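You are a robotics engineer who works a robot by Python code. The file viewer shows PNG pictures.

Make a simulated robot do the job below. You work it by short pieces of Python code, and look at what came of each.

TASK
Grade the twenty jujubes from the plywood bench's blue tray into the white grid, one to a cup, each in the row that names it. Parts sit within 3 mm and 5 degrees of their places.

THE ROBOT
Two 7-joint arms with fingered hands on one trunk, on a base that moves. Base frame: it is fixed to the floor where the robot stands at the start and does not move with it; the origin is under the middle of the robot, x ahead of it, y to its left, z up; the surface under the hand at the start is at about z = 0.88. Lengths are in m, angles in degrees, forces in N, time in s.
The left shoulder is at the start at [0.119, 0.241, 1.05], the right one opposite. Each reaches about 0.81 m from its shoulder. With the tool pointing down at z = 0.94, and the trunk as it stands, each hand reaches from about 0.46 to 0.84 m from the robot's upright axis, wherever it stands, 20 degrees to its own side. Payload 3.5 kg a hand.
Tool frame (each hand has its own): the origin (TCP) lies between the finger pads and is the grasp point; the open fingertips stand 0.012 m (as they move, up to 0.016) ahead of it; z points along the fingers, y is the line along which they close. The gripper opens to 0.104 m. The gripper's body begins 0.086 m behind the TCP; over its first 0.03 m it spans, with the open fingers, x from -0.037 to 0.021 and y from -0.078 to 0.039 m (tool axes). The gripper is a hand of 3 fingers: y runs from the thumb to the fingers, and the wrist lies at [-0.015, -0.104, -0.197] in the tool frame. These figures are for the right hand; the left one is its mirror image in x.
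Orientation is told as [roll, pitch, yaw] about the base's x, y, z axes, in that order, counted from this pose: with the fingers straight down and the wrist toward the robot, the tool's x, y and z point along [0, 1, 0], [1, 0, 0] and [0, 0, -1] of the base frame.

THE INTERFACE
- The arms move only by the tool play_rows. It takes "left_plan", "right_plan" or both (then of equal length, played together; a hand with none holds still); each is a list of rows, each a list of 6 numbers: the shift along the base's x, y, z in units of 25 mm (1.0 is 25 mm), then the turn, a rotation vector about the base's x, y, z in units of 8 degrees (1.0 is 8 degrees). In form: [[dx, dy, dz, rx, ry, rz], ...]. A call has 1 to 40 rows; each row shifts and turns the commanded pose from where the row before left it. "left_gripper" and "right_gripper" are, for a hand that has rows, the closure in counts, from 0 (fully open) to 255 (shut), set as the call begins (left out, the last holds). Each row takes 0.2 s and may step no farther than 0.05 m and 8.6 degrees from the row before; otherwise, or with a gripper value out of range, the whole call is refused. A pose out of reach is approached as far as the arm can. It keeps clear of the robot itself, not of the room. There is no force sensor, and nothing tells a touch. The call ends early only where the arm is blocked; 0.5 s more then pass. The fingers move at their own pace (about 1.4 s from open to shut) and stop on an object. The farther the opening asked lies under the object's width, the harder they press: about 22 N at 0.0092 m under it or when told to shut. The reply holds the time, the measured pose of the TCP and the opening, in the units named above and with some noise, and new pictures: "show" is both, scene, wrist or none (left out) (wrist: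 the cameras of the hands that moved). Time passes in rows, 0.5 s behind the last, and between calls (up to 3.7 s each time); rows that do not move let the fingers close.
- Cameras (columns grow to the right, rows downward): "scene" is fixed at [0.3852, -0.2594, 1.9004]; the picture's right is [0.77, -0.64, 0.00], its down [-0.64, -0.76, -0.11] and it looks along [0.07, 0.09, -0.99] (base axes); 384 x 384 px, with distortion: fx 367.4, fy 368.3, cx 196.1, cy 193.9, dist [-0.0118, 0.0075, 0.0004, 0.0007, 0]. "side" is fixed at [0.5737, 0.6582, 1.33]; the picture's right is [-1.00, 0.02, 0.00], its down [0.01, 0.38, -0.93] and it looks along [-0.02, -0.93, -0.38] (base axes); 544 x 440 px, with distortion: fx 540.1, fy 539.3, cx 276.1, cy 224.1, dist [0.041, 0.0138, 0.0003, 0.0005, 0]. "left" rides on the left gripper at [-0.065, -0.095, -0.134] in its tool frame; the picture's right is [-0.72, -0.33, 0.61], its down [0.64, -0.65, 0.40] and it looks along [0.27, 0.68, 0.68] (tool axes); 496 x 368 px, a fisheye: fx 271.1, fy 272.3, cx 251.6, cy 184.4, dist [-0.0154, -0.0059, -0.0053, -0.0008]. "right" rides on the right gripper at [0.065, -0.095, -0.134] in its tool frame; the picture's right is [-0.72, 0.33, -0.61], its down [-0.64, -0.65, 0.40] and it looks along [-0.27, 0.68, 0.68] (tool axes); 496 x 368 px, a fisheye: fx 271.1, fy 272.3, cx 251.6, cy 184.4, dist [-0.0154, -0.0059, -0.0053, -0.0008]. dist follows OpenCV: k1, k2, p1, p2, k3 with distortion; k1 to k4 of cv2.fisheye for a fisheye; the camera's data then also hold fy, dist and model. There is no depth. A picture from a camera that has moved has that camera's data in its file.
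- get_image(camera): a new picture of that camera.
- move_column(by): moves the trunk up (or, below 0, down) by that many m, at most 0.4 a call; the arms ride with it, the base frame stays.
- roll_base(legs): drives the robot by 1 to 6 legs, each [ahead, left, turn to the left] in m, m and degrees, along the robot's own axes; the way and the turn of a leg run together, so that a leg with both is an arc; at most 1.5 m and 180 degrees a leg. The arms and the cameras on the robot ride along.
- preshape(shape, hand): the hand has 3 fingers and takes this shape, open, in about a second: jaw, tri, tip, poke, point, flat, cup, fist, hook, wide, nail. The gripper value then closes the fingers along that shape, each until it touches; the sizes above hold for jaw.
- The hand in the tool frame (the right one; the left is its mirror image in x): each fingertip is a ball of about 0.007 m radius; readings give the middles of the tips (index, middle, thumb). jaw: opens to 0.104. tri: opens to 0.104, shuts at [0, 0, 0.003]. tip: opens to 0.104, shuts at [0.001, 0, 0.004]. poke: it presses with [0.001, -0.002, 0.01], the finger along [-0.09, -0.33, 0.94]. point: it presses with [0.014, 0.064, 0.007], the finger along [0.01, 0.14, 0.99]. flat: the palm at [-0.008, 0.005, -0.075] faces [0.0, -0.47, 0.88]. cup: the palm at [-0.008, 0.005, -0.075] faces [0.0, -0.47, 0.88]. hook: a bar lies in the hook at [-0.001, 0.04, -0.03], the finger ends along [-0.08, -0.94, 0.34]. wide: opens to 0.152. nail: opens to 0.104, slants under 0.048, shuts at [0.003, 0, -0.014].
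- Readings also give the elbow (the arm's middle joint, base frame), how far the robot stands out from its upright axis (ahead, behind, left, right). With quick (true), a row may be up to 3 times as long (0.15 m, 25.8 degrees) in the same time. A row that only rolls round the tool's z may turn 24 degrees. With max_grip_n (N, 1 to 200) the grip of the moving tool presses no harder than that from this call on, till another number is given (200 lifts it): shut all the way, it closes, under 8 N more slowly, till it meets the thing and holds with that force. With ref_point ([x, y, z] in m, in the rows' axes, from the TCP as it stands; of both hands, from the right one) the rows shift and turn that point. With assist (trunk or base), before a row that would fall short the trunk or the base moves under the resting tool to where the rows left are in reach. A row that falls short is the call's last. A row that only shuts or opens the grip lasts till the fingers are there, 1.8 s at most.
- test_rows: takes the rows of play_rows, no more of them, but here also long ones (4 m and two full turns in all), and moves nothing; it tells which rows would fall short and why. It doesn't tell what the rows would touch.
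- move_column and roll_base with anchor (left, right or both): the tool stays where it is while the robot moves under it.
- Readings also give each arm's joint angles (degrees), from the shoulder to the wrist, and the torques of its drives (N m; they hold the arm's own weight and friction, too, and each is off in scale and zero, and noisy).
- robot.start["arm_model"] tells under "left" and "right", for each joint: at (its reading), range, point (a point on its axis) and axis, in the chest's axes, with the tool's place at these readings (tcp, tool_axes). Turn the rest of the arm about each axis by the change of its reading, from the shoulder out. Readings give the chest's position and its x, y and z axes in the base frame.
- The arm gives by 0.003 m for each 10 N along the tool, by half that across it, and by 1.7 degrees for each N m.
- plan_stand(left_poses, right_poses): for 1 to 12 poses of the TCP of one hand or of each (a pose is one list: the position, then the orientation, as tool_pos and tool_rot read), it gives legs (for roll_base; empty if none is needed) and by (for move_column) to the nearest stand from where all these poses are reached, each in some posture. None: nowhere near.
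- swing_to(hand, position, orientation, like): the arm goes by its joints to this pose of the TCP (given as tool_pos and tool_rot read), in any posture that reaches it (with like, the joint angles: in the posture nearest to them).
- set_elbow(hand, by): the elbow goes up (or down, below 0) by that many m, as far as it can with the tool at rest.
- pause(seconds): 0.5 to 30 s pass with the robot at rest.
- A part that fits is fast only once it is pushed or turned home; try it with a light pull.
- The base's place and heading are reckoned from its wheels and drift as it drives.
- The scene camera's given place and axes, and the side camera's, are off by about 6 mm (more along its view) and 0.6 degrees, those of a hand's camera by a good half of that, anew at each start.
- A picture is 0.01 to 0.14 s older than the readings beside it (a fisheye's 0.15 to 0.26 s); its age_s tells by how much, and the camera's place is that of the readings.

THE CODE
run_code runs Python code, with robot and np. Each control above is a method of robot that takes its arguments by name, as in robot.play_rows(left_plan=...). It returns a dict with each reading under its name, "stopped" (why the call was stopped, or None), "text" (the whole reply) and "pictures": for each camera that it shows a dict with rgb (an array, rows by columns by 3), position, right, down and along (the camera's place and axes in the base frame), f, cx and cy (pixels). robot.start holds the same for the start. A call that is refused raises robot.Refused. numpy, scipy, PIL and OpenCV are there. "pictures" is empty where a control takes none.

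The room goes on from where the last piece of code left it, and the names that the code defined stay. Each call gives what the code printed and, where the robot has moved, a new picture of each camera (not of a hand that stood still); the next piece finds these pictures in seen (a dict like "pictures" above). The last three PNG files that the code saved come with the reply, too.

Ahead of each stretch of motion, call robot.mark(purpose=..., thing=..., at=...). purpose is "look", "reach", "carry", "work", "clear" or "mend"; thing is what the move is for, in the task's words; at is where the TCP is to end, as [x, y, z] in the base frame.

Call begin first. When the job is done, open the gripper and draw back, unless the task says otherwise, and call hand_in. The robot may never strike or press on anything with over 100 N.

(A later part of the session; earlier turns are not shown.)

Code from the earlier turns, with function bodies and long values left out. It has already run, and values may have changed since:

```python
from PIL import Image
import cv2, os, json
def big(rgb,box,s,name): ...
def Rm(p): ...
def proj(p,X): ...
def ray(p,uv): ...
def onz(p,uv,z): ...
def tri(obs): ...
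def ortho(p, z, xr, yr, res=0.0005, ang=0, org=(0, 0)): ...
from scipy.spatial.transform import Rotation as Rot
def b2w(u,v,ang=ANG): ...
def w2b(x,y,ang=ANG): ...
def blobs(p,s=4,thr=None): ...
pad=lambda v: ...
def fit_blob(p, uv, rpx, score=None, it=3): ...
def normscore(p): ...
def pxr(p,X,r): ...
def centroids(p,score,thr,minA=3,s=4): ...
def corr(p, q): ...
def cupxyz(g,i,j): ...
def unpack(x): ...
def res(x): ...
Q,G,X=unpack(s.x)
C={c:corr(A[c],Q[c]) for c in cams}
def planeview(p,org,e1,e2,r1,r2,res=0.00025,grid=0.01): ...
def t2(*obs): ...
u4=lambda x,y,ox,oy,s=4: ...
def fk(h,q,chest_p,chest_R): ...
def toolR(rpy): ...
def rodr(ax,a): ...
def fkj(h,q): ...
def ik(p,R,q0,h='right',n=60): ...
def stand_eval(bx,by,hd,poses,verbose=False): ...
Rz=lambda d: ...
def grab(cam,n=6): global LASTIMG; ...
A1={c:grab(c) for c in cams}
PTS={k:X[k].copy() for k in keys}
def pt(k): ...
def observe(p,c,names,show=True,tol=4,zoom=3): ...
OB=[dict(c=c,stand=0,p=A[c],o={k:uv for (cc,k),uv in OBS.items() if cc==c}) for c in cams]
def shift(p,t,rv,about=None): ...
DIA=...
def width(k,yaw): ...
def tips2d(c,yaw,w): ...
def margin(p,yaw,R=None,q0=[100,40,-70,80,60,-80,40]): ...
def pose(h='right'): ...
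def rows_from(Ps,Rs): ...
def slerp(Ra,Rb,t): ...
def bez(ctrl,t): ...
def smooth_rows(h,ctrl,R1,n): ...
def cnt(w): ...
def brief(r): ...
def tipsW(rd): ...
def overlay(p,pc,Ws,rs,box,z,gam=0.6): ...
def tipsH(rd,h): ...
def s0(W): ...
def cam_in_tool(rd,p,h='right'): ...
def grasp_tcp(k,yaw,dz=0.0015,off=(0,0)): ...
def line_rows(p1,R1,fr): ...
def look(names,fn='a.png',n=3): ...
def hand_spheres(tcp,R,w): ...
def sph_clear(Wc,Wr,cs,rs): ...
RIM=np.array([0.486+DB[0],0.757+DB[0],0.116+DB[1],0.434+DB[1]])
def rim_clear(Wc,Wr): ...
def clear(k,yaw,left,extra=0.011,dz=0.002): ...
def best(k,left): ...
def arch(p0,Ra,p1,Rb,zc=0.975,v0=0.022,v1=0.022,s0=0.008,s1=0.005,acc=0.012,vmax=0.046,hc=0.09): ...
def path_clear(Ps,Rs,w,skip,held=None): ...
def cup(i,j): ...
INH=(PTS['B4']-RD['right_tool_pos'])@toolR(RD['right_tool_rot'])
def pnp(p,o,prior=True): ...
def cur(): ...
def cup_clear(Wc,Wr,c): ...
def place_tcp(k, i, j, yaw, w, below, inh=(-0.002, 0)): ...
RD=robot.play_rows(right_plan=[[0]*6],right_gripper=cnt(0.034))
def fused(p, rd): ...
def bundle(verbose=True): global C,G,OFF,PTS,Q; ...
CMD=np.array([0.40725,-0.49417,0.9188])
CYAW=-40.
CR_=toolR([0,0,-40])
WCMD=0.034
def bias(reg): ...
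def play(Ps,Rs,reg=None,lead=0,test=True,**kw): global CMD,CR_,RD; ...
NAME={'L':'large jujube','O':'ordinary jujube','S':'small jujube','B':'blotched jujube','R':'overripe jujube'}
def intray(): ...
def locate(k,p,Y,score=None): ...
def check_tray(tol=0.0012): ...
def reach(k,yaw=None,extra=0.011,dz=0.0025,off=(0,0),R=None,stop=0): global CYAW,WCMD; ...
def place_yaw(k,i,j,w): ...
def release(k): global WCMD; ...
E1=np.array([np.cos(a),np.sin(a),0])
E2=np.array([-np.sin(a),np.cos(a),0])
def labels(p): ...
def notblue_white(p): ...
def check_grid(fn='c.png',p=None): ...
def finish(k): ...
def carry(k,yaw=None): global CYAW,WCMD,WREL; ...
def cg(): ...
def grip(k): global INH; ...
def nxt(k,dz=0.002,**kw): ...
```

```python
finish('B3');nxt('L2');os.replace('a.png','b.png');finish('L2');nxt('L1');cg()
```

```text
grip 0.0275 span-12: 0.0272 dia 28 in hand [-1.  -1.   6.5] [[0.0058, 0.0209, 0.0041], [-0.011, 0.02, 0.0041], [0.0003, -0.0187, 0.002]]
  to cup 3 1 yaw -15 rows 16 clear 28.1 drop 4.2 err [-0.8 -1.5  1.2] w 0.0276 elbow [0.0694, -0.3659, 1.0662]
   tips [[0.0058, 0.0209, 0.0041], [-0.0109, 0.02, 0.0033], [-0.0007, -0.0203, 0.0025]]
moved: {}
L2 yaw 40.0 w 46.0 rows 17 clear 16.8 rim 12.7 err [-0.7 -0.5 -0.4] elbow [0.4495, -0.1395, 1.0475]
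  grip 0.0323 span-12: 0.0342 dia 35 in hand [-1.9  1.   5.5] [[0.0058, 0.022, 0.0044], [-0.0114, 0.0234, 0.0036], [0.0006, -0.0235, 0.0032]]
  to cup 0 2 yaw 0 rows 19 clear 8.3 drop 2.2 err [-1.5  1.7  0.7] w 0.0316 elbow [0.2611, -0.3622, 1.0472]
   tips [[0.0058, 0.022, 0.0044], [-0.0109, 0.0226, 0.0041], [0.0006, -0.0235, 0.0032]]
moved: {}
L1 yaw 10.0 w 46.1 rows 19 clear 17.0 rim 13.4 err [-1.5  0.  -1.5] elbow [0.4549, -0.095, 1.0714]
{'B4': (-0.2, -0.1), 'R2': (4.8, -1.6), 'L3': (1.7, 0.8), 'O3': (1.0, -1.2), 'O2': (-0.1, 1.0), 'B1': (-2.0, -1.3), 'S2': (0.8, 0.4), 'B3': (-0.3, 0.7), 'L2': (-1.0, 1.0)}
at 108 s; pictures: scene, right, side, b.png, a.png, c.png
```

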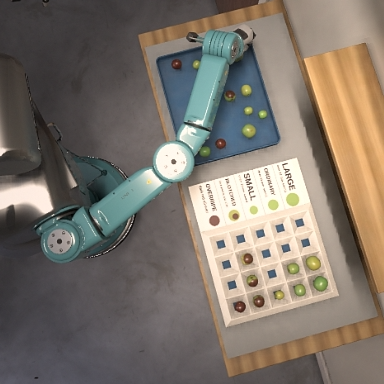

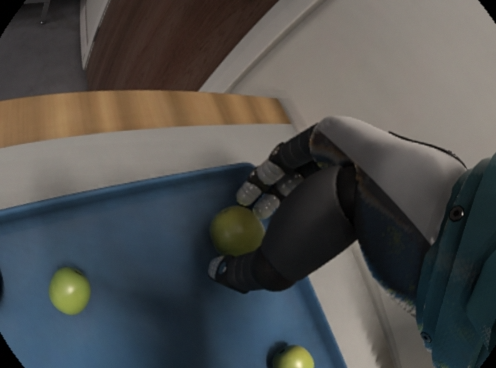

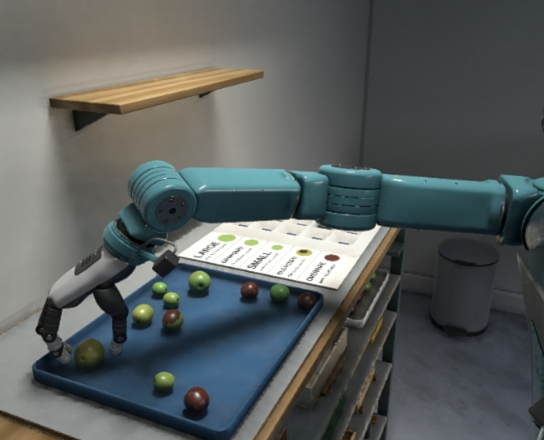

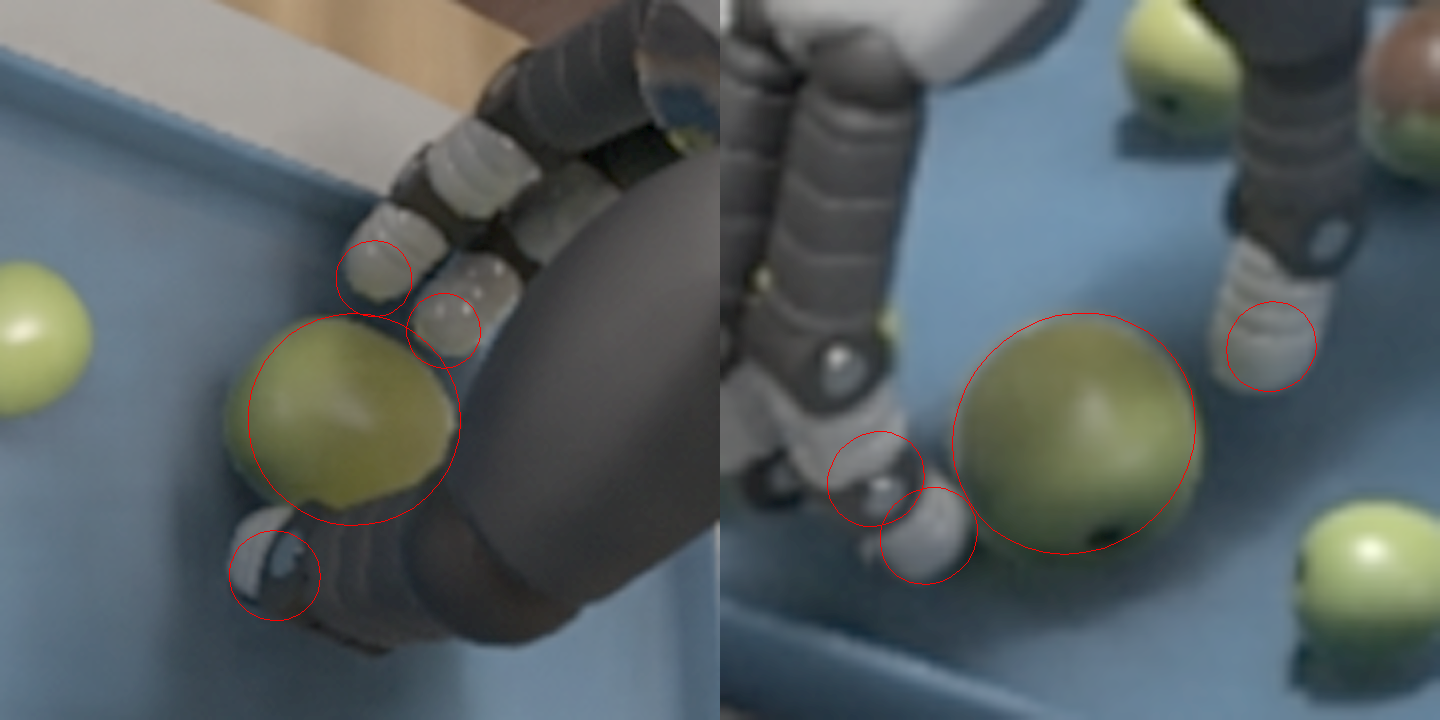

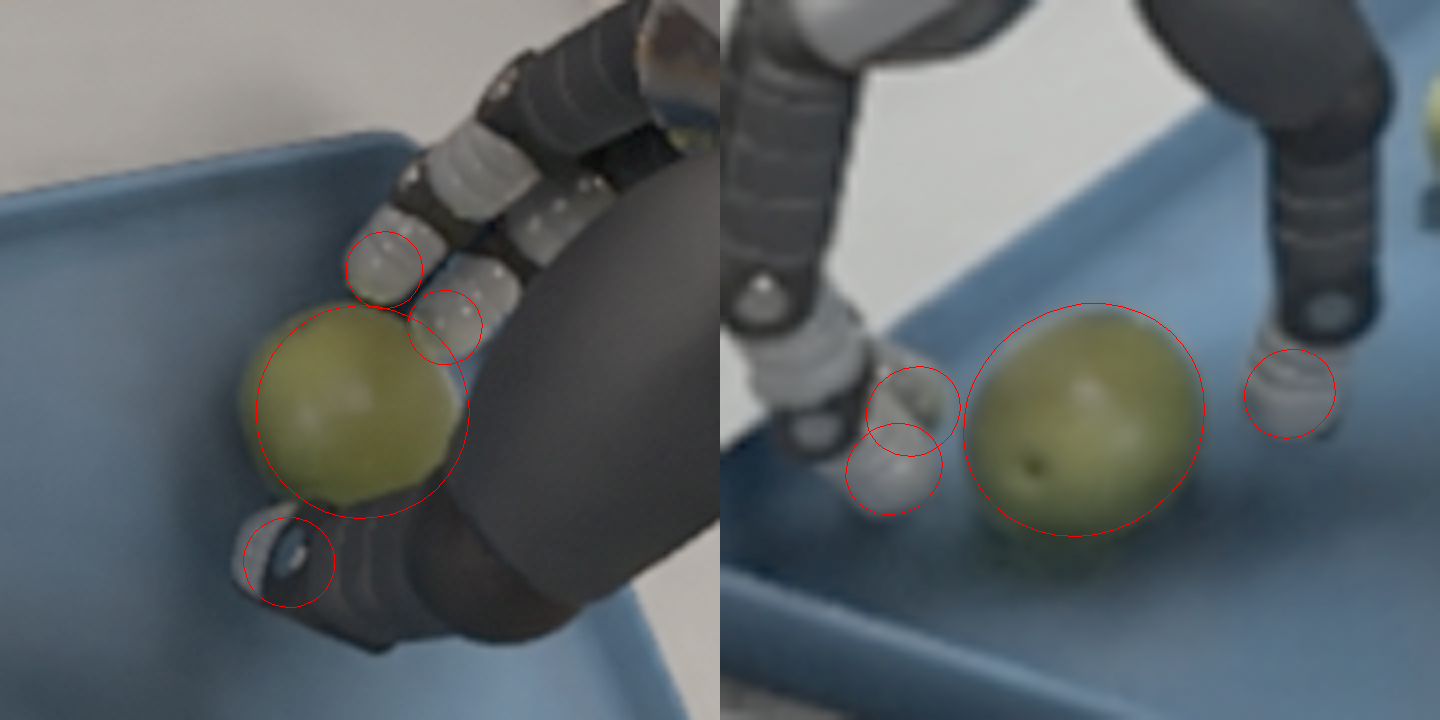

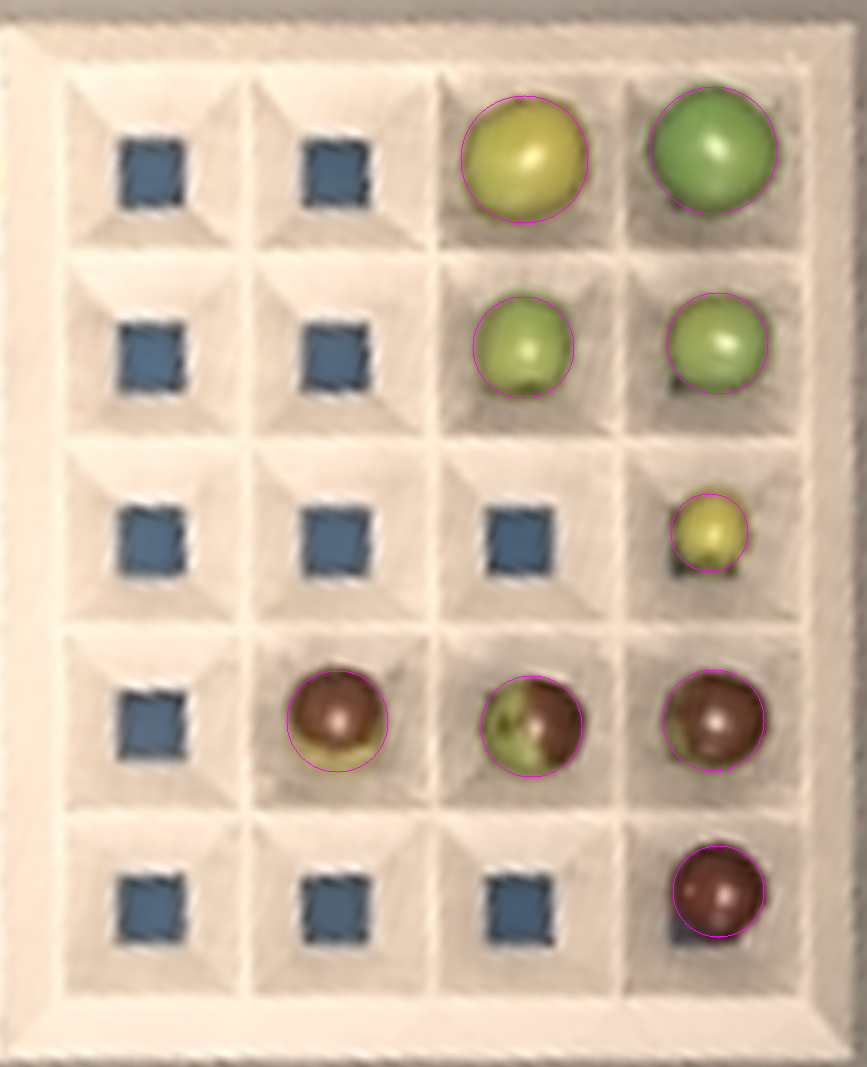

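```python
finish('L1');nxt('S1');os.replace('a.png','b.png');finish('S1');nxt('R1');cg()
```

```text
grip 0.0311 span-12: 0.0345 dia 35 in hand [-2.   1.6  4.3] [[0.006, 0.0216, 0.0044], [-0.011, 0.0233, 0.0042], [0.0, -0.0241, 0.0038]]
  to cup 0 1 yaw -10 rows 18 clear 20.3 drop 3.5 err [ 0.6  0.9 -0.5] w 0.0323 elbow [0.2423, -0.3674, 1.0531]
   tips [[0.0057, 0.0217, 0.0041], [-0.011, 0.0233, 0.0042], [0.0001, -0.0229, 0.0034]]
moved: {}
S1 yaw 10.0 w 35.4 rows 18 clear 13.5 rim 16.5 err [0.9 1.4 0.8] elbow [0.448, -0.1463, 1.0698]
  grip 0.0157 span-12: 0.0198 dia 22 in hand [-3.5 -1.   6.8] [[0.0059, 0.0135, 0.0042], [-0.0111, 0.014, 0.0036], [-0.0005, -0.018, 0.0026]]
  to cup 2 2 yaw 0 rows 19 clear 10.7 drop 5.0 err [2.5 1.2 0. ] w 0.0158 elbow [0.1184, -0.3789, 1.0598]
   tips [[0.0059, 0.0119, 0.0041], [-0.0111, 0.014, 0.0036], [-0.0005, -0.018, 0.0026]]
moved: {}
R1 yaw -25.0 w 38.3 rows 19 clear 23.4 rim 13.9 err [-0. -1.  0.] elbow [0.4495, -0.08, 1.1091]
{'B4': (-0.2, -0.1), 'R2': (4.9, -1.6), 'L3': (1.8, 0.8), 'O3': (0.9, -1.2), 'O2': (-0.1, 1.0), 'B1': (-2.0, -1.3), 'S2': (0.8, 0.4), 'B3': (-0.4, 0.8), 'L2': (-1.0, 1.0), 'L1': (0.1, 0.9), 'S1': (0.1, 0.7)}
at 130 s; pictures: scene, right, side, b.png, a.png, c.png
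```

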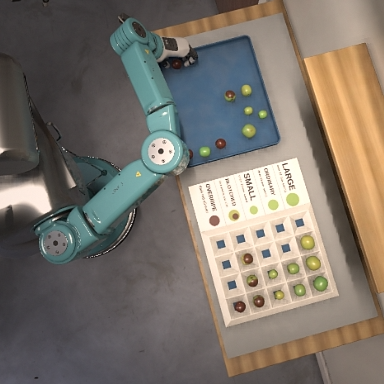

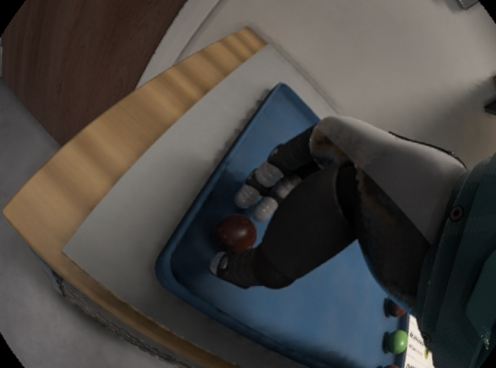

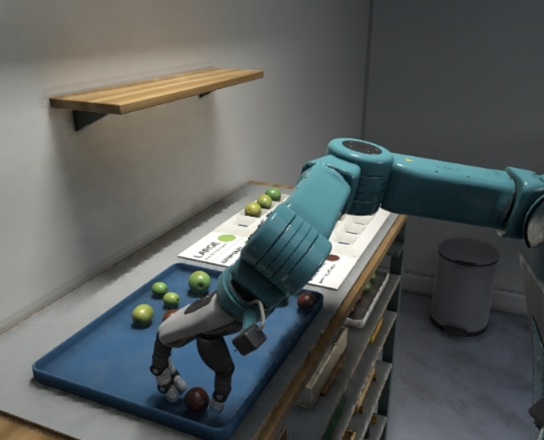

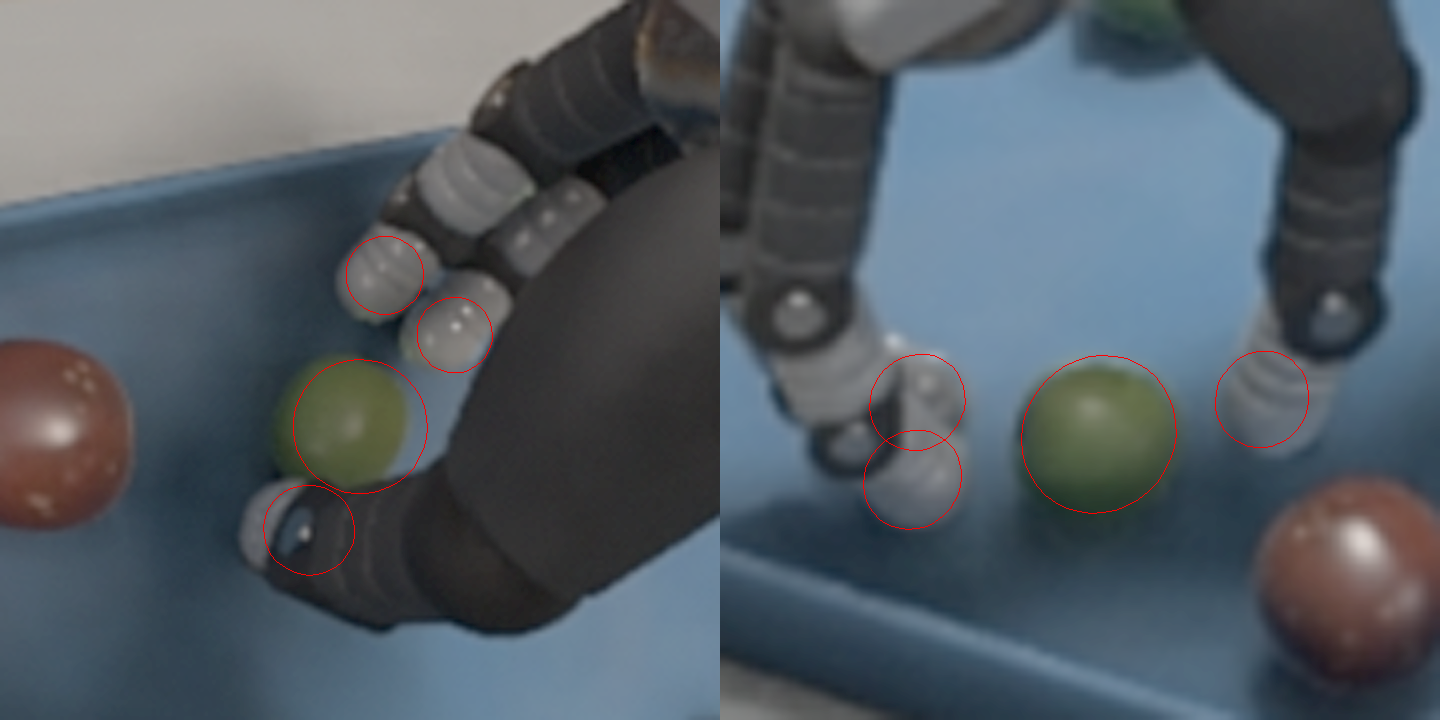

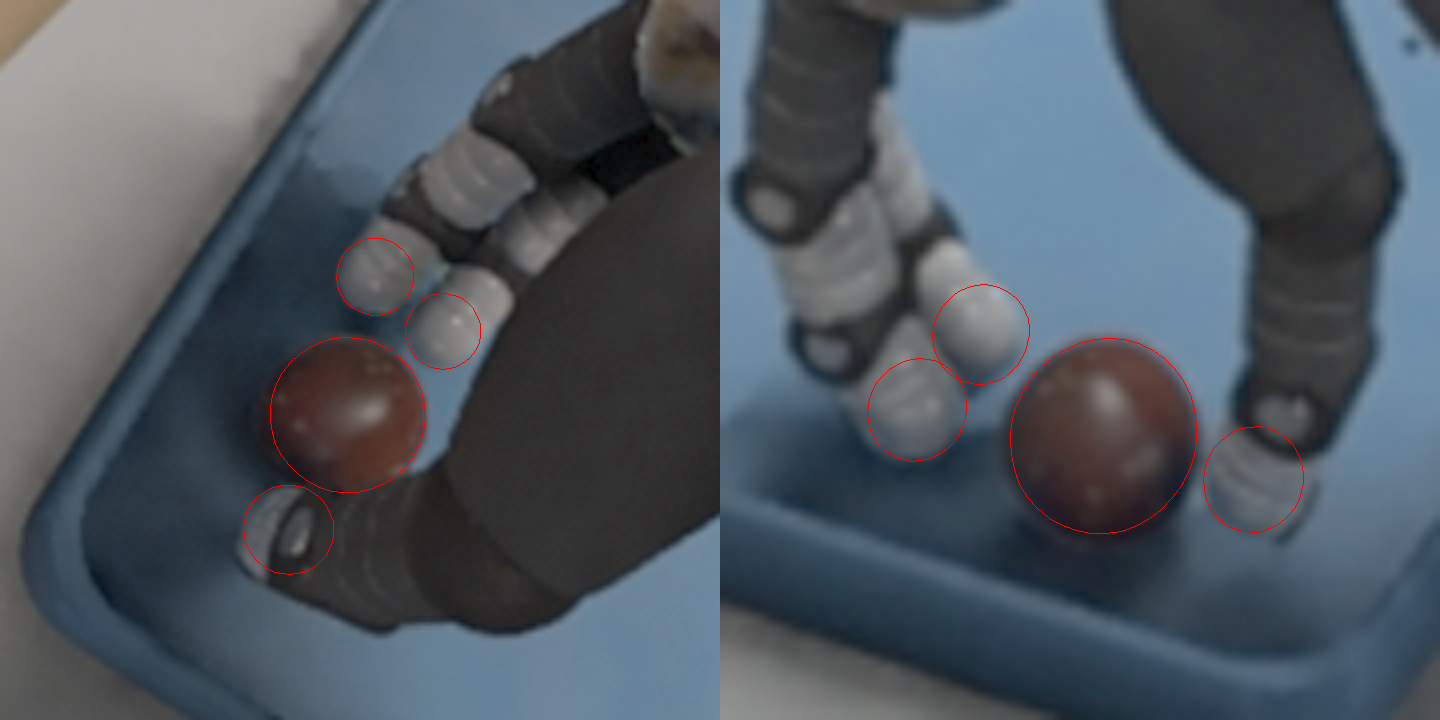

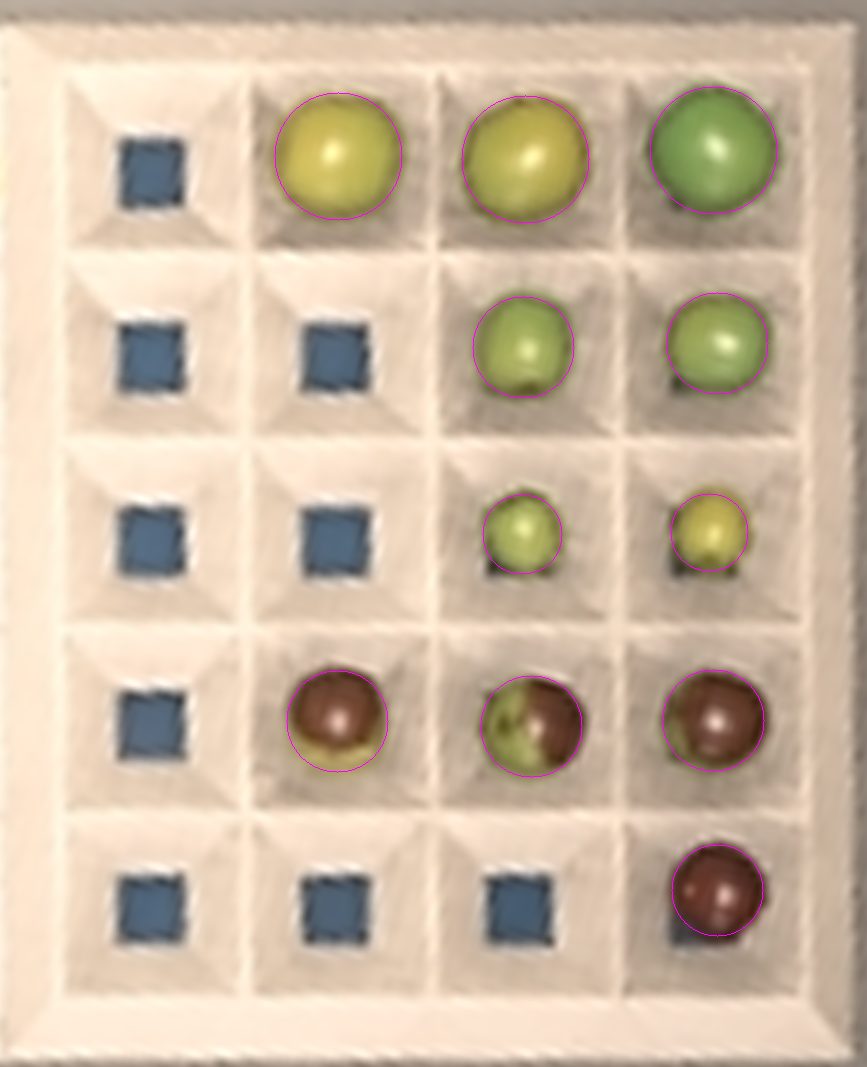

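```python
finish('R1');nxt('O1');os.replace('a.png','b.png');finish('O1');nxt('B2');cg()
```

```text
grip 0.0233 span-12: 0.0249 dia 25.5 in hand [-1.  -0.3  6. ] [[0.0057, 0.018, 0.004], [-0.0111, 0.0179, 0.0031], [0.0003, -0.019, 0.0031]]
  to cup 4 2 yaw -25 rows 20 clear 14.7 drop 4.0 err [0.6 0.6 0.1] w 0.0204 elbow [0.0182, -0.3472, 1.0225]
   tips [[0.0057, 0.018, 0.004], [-0.011, 0.0172, 0.005], [0.0003, -0.019, 0.0031]]
moved: {}
O1 yaw 35.0 w 40.5 rows 17 clear 15.2 rim 22.4 err [1.8 1.7 0.5] elbow [0.4255, -0.2078, 1.0757]
  grip 0.0242 span-12: 0.0259 dia 27.6 in hand [-2.4 -2.3  6.3] [[0.0053, 0.0182, 0.0036], [-0.0108, 0.0186, 0.0037], [-0.0008, -0.0195, 0.0027]]
  to cup 1 1 yaw 30 rows 16 clear 13.6 drop 4.0 err [ 1.6  0.1 -0. ] w 0.0245 elbow [0.2313, -0.3696, 1.0593]
   tips [[0.0053, 0.0182, 0.0036], [-0.0108, 0.0186, 0.0037], [-0.0004, -0.0186, 0.0028]]
moved: {}
B2 yaw -5.0 w 39.0 rows 15 clear 20.7 rim 61.7 err [-0.1  0.4 -0.5] elbow [0.416, -0.2233, 1.0909]
{'B4': (-0.1, -0.2), 'R2': (4.8, -1.6), 'L3': (1.8, 0.7), 'O3': (1.0, -1.3), 'O2': (-0.2, 0.9), 'B1': (-1.6, -1.2), 'S2': (0.7, 0.3), 'B3': (-0.5, 0.7), 'L2': (-1.0, 1.1), 'L1': (0.1, 0.9), 'S1': (0.1, 0.8), 'R1': (3.3, 1.3), 'O1': (4.4, -4.0)}
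at 152 s; pictures: scene, right, side, b.png, a.png, c.png
```

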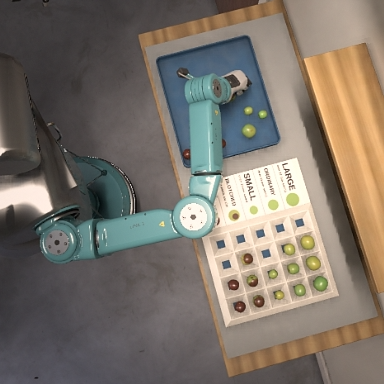

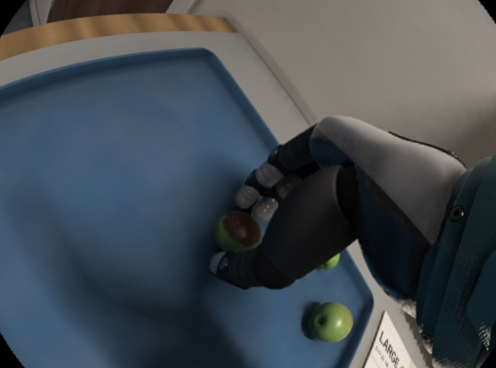

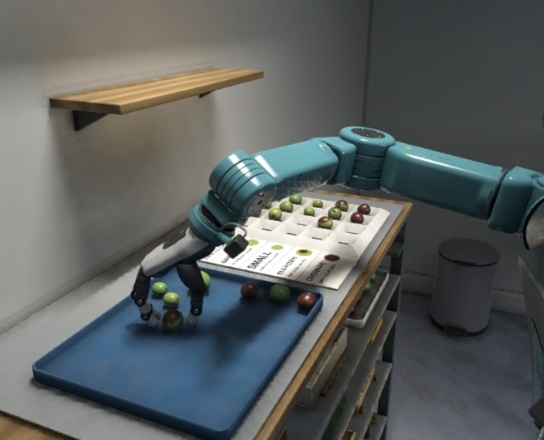

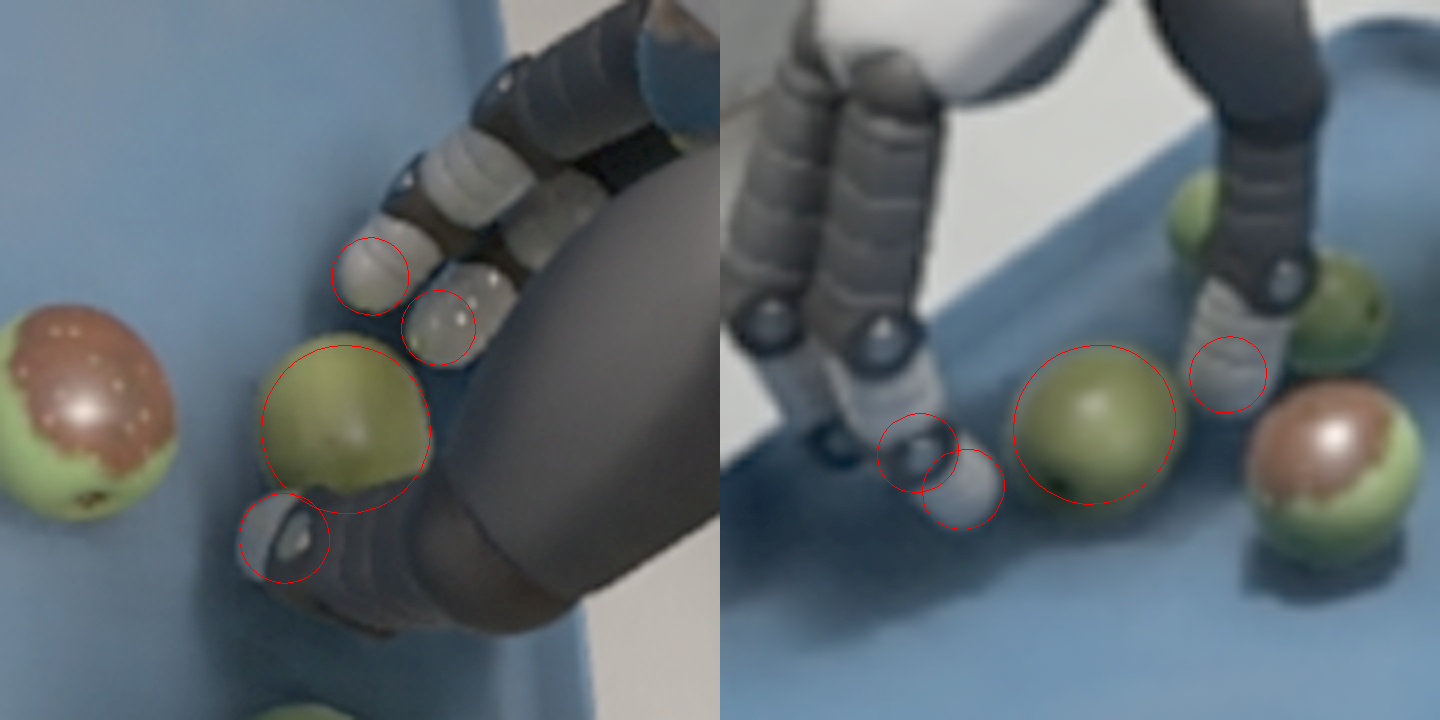

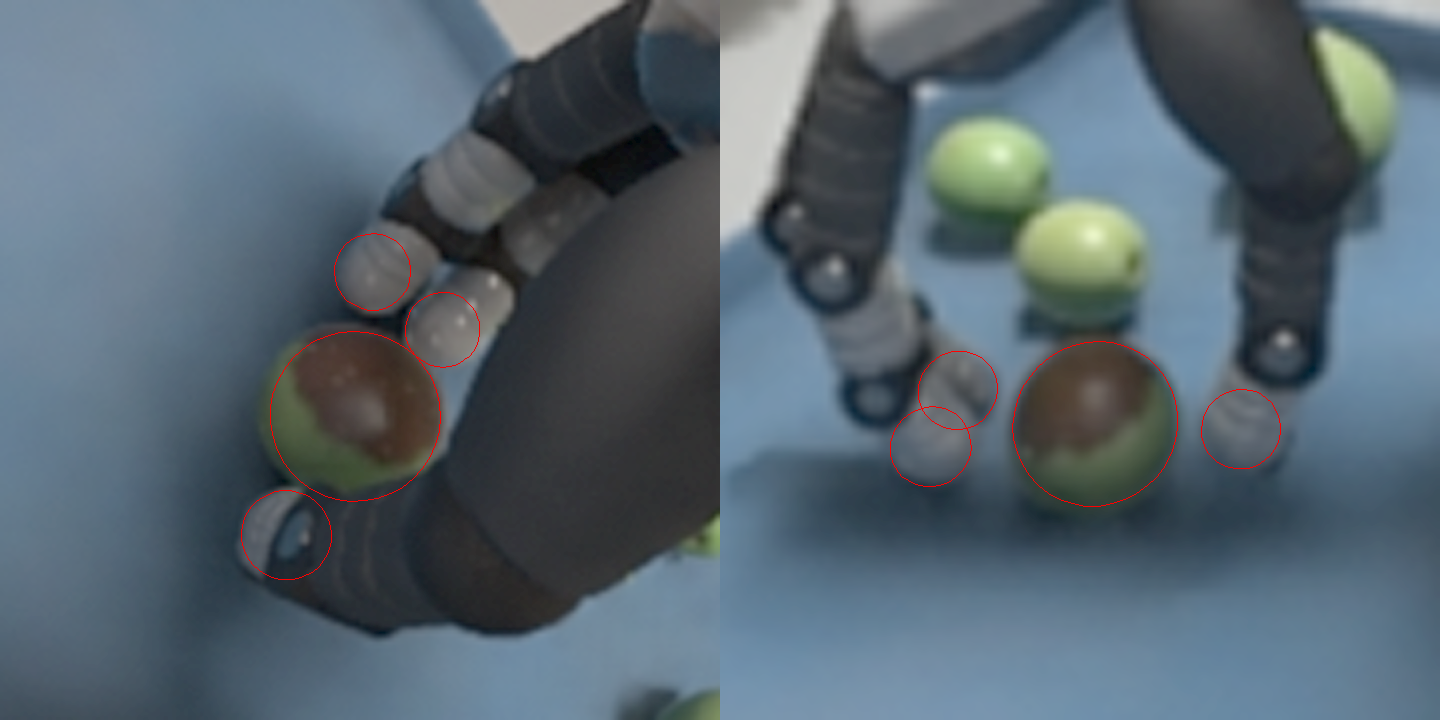

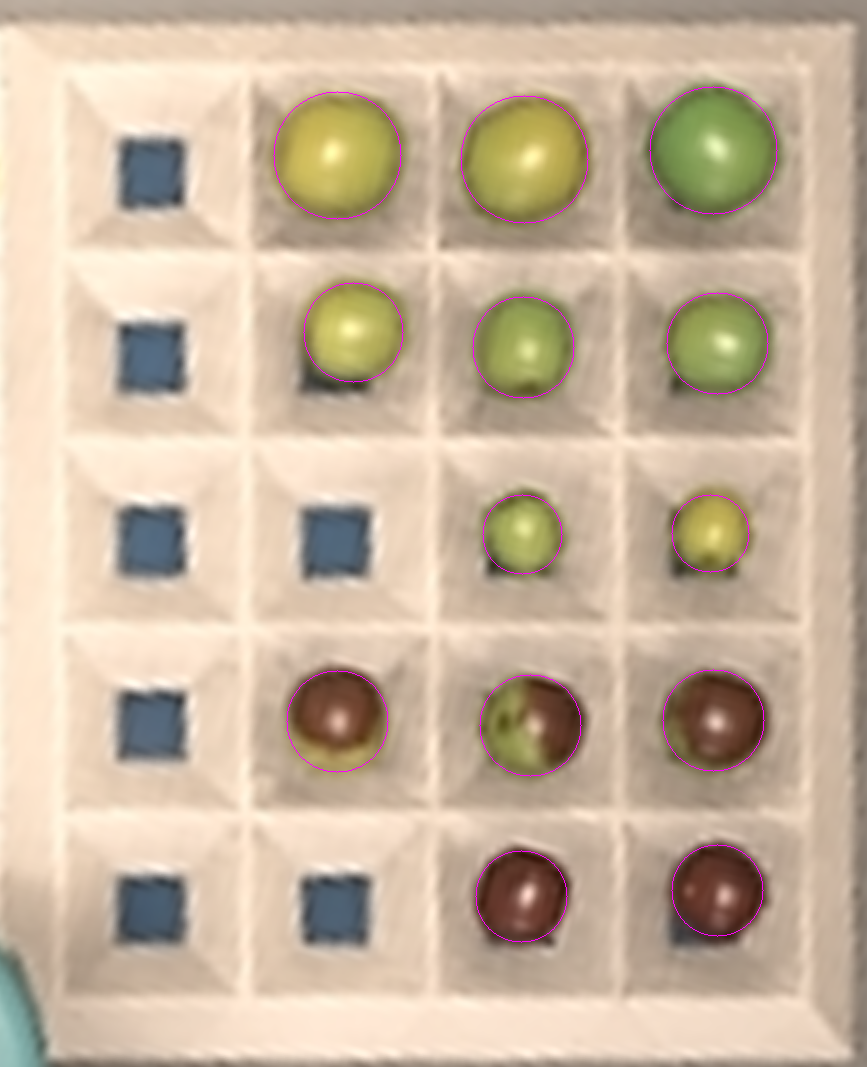

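```python
grip('B2');prB2=grab('right',8);rdB2=RD
carry('B2');release('B2')
pL=grab('right',8);Image.fromarray(labels(pL)).save('c.png')
ps=grab('side',8);psc=grab('scene',8)
def pv(pc,k,z,h=0.04): return (255*(planeview(pc,np.r_[PTS[k][:2],z],-E2,-E1,(-h,h),(-h,h),res=0.00016,grid=0.005)/255.)**0.7).astype(np.uint8)
v3=corr(OB[8]['p'],Q['right']);vs=C['side']|{'rgb':ps['rgb']};vc=C['scene']|{'rgb':psc['rgb']};vl=corr(A1['left'],Q['left']);vr=corr(A1['right'],Q['right'])
Image.fromarray(np.vstack([np.hstack([pv(p,'R4',z) for p in (v3,vs,vc,vr)]) for z in (0.9115,)]+[np.hstack([pv(p,'S4',0.9115) for p in (vl,vs,vc,vr)])])).save('a.png')
print(w2b(*PTS['R4'][:2]),w2b(*PTS['S4'][:2]),RIM,PTS['R4'],PTS['S4'])
```

```text
grip 0.0261 span-12: 0.0284 dia 28 in hand [-2.3  0.2  5.3] [[0.0061, 0.0184, 0.0043], [-0.0114, 0.0194, 0.0035], [0.0001, -0.0215, 0.0031]]
  to cup 3 0 yaw -10 rows 15 clear 27.3 drop 4.7 err [ 0.9  0.4 -0.8] w 0.0243 elbow [0.1026, -0.3745, 1.0537]
[0.49672323 0.14189777] [0.72927265 0.19566502] [0.48438487 0.75538487 0.11344879 0.43144879] [ 0.51149427 -0.07240547  0.91041021] [ 0.74580785 -0.11787302  0.90798582]
at 159 s; pictures: scene, right, side, c.png, a.png
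```

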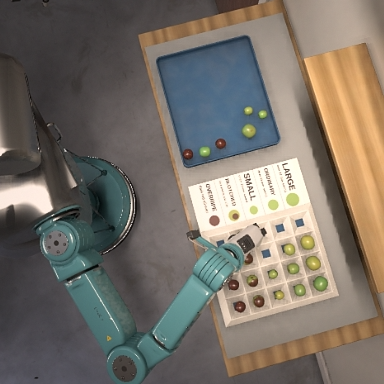

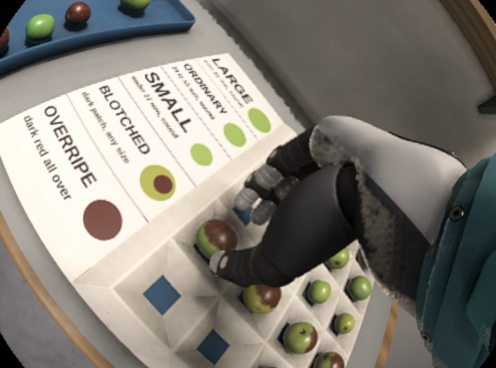

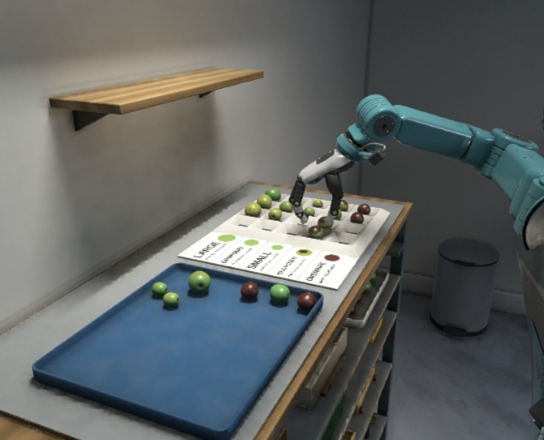

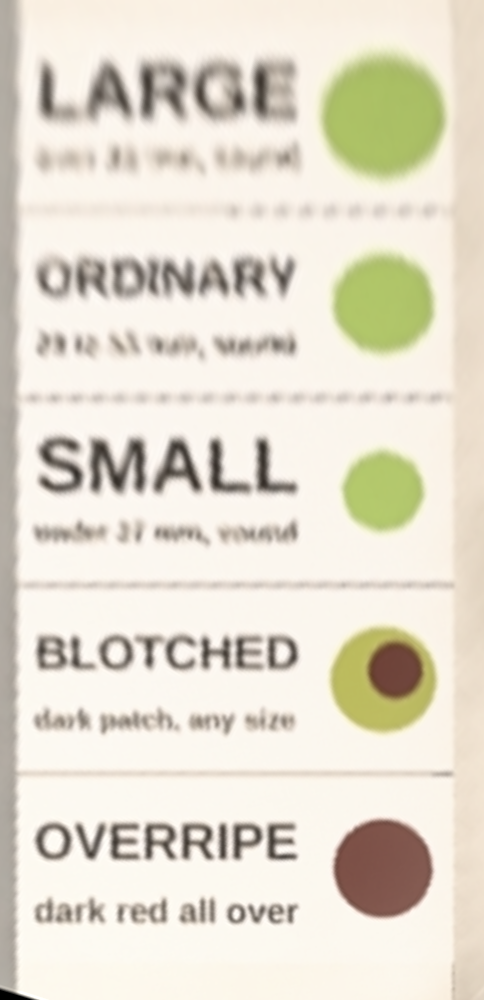

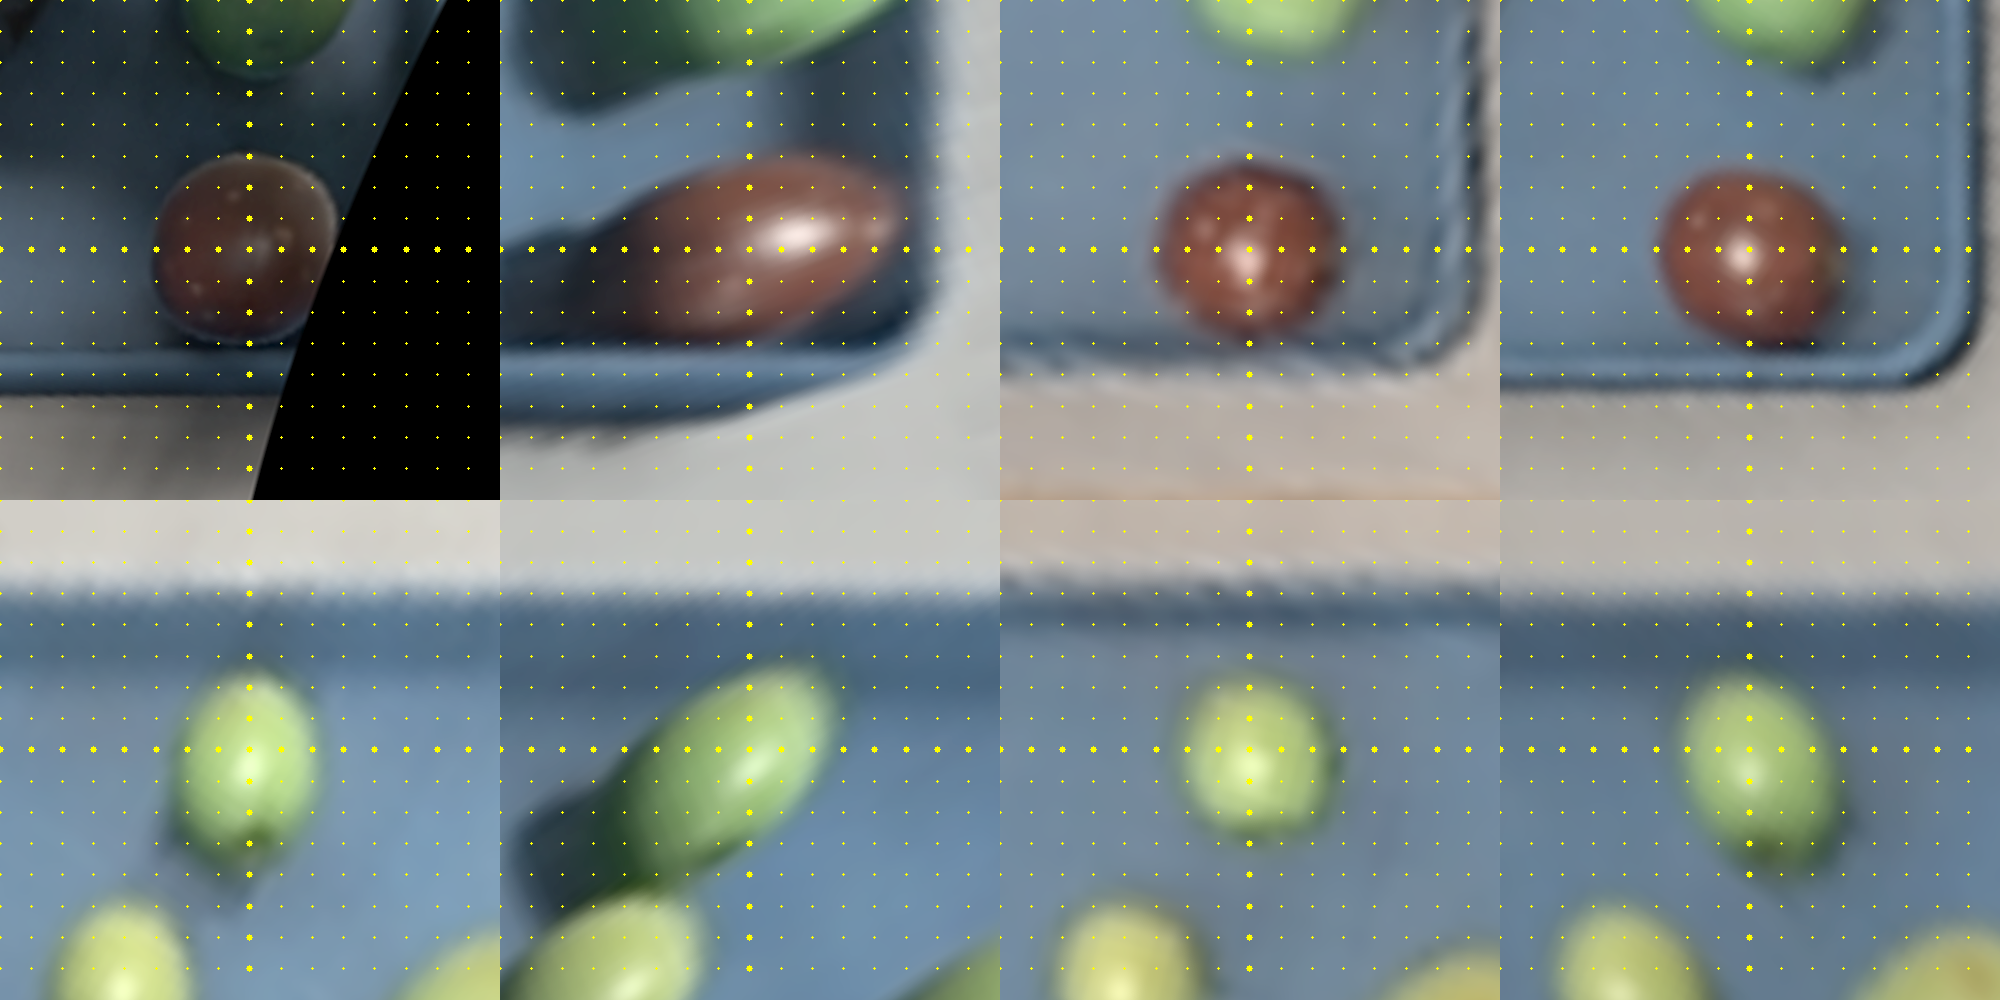

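```python
ZR=0.9083
def loc(W): return np.stack([np.atleast_2d(W)@E1,np.atleast_2d(W)@E2],1)
lr=loc(PTS['R4'])[0];ls=loc(PTS['S4'])[0]
RIM2=[lr[0]-.0148,ls[0]+.024,lr[1]-.0312,lr[1]+.288]
def rim_clear(Wc,Wr):
    B=loc(Wc);da=np.minimum(B[:,0]-RIM2[0],RIM2[1]-B[:,0]);db=np.minimum(B[:,1]-RIM2[2],RIM2[3]-B[:,1])
    d=np.where((da<.01)&(db<.01),.01-np.hypot(.01-da,.01-db),np.minimum(da,db))
    return (np.hypot(np.maximum(d,0),np.maximum(Wc[:,2]-ZR,0))-Wr).min()
SH=t2(('scene',u4(912,177,0,0,3)),('side',u4(360,422,30,0)))[0];shl=loc(SH)[0];print('shelf',SH,shl)
def shelf_clear(p,R):
    W=p+R@np.array([-.015,-.104,-.197]);a,b=loc(W)[0]
    return np.linalg.norm([max(shl[0]-a,0),max(b-shl[1],0),max(SH[2]-.02-W[2],W[2]-SH[2],0)])-.06
def leanR(yaw,lean): return toolR([0,0,yaw])@Rot.from_euler('y',lean,degrees=True).as_matrix()
def gpose(k,yaw,lean,dz,off=(0,0)):
    R=leanR(yaw,lean);return PTS[k]+R@np.array([0.002+off[0],off[1],-0.0037])+[0,0,dz],R
for yaw in (45,52,58,65):
  for lean in (0,-12,-18):
    g,R=gpose('S4',yaw,lean,.002);w=width('S4',yaw)+.009;Wc,Wr=hand_spheres(g,R,w)
    print('S4',yaw,lean,'rim %.1f nb %.1f floor %.1f shelf %.0f'%(rim_clear(Wc,Wr)*1e3,sph_clear(Wc,Wr,[PTS['S3'],PTS['L4']],[.0118,.019])*1e3,((Wc[:,2]-Wr).min()-.8967)*1e3,shelf_clear(np.r_[g[:2],.975],R)*1e3),'ik',[round(margin(np.r_[g[:2],z],0,R)[0]) for z in (g[2],.975)])
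for yaw in (48,53,58,63):
  for ex in (.007,.009):
    g,R=gpose('R4',yaw,0,.0025);w=width('R4',yaw)+ex;Wc,Wr=hand_spheres(g,R,w)
    print('R4',yaw,round(w,4),'rim %.1f nb %.1f'%(rim_clear(Wc,Wr)*1e3,sph_clear(Wc,Wr,[PTS['O4']],[.016])*1e3),'ik',round(margin(g,0,R)[0]))
```

```text
shelf [ 0.7804 -0.1257  1.1975] [0.76176499 0.21104205]
S4 45 0 rim 1.4 nb 13.9 floor 6.3 shelf -1 ik [37, 31]
S4 45 -12 rim 2.2 nb 10.8 floor 4.6 shelf 38 ik [48, 42]
S4 45 -18 rim 2.8 nb 9.2 floor 3.7 shelf 58 ik [51, 44]
S4 52 0 rim 3.4 nb 14.3 floor 6.3 shelf -14 ik [29, 22]
S4 52 -12 rim 4.1 nb 13.8 floor 4.6 shelf 27 ik [47, 41]
S4 52 -18 rim 4.6 nb 12.1 floor 3.7 shelf 48 ik [50, 44]
S4 58 0 rim 5.3 nb 12.1 floor 6.3 shelf -24 ik [21, 9]
S4 58 -12 rim 5.9 nb 11.8 floor 4.6 shelf 17 ik [45, 39]
S4 58 -18 rim 6.4 nb 10.6 floor 3.7 shelf 38 ik [49, 43]
S4 65 0 rim 7.7 nb 9.6 floor 6.3 shelf -37 ik [3, -99]
S4 65 -12 rim 8.2 nb 8.9 floor 4.6 shelf 5 ik [40, 34]
S4 65 -18 rim 8.7 nb 7.6 floor 3.7 shelf 26 ik [47, 41]
R4 48 0.0356 rim 0.6 nb 16.9 ik 18
R4 48 0.0376 rim 0.1 nb 17.3 ik 18
R4 53 0.0356 rim 1.6 nb 19.1 ik 20
R4 53 0.0376 rim 0.9 nb 19.5 ik 20
R4 58 0.0356 rim 2.0 nb 21.2 ik 22
R4 58 0.0376 rim 1.1 nb 21.8 ik 22
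R4 63 0.0356 rim 1.8 nb 23.3 ik 25
R4 63 0.0376 rim 0.9 nb 24.0 ik 25
at 159 s; pictures: none, as the robot has not moved
```

```python
def reach2(k,yaw,R,g,w,stop=0):
    global WCMD,CYAW
    if abs(w-WCMD)<0.0035: w=WCMD if WCMD>w-0.002 else WCMD+0.0035
    Ps,Rs=arch(CMD,CR_,g-bias('tray')+[0,0,stop],R,v0=0.0,v1=0.024-stop*.7)
    cl=path_clear(Ps,Rs,w,[k]);rc=rim_clear(*hand_spheres(g,R,w));sc=min(shelf_clear(p,r_) for p,r_ in zip(Ps,Rs))
    print(k,'yaw',yaw,'w %.1f rows %d clear %.1f rim %.1f shelf %.0f'%(w*1e3,len(Ps)-1,cl*1e3,rc*1e3,sc*1e3),end=' ')
    assert cl>0.0025 and sc>0.025
    robot.mark(purpose='reach',thing=NAME[k[0]],at=g.round(4).tolist())
    play(Ps,Rs,'tray',right_gripper=cnt(w));WCMD=w;CYAW=yaw
    print('err',((cur()-g)*1e3).round(1),'elbow',RD['right_elbow'])
print(check_tray(),WCMD)
g,R=gpose('S4',55,-18,.0025)
reach2('S4',55,R,g,width('S4',55)+.009);look(['S4']);cg();brief(RD)
```

```text
{} 0.03300395740788077
S4 yaw 55 w 33.0 rows 13 clear 11.8 rim 5.5 shelf 53 err [ 1.1  0.  -1.8] elbow [0.3849, -0.2672, 1.0678]
{'B4': (-0.2, -0.1), 'R2': (4.7, -1.7), 'L3': (1.8, 0.7), 'O3': (0.9, -1.3), 'O2': (-0.1, 0.9), 'B1': (-1.6, -1.3), 'S2': (0.6, 0.4), 'B3': (-0.3, 0.7), 'L2': (-1.0, 1.0), 'L1': (0.1, 1.0), 'S1': (0.1, 0.7), 'R1': (3.2, 1.3), 'O1': (4.3, -4.0), 'B2': (2.8, 4.7)}
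t 161.7 stop None pos [0.7442, -0.1151, 0.911] rot [-18.1, 0.3, 55.2] w 0.033 elbow [0.3849, -0.2672, 1.0678] q [109.1, 34.4, -85.0, 70.4, 95.2, -57.2, -36.5]
at 162 s; pictures: scene, right, side, a.png, c.png
```

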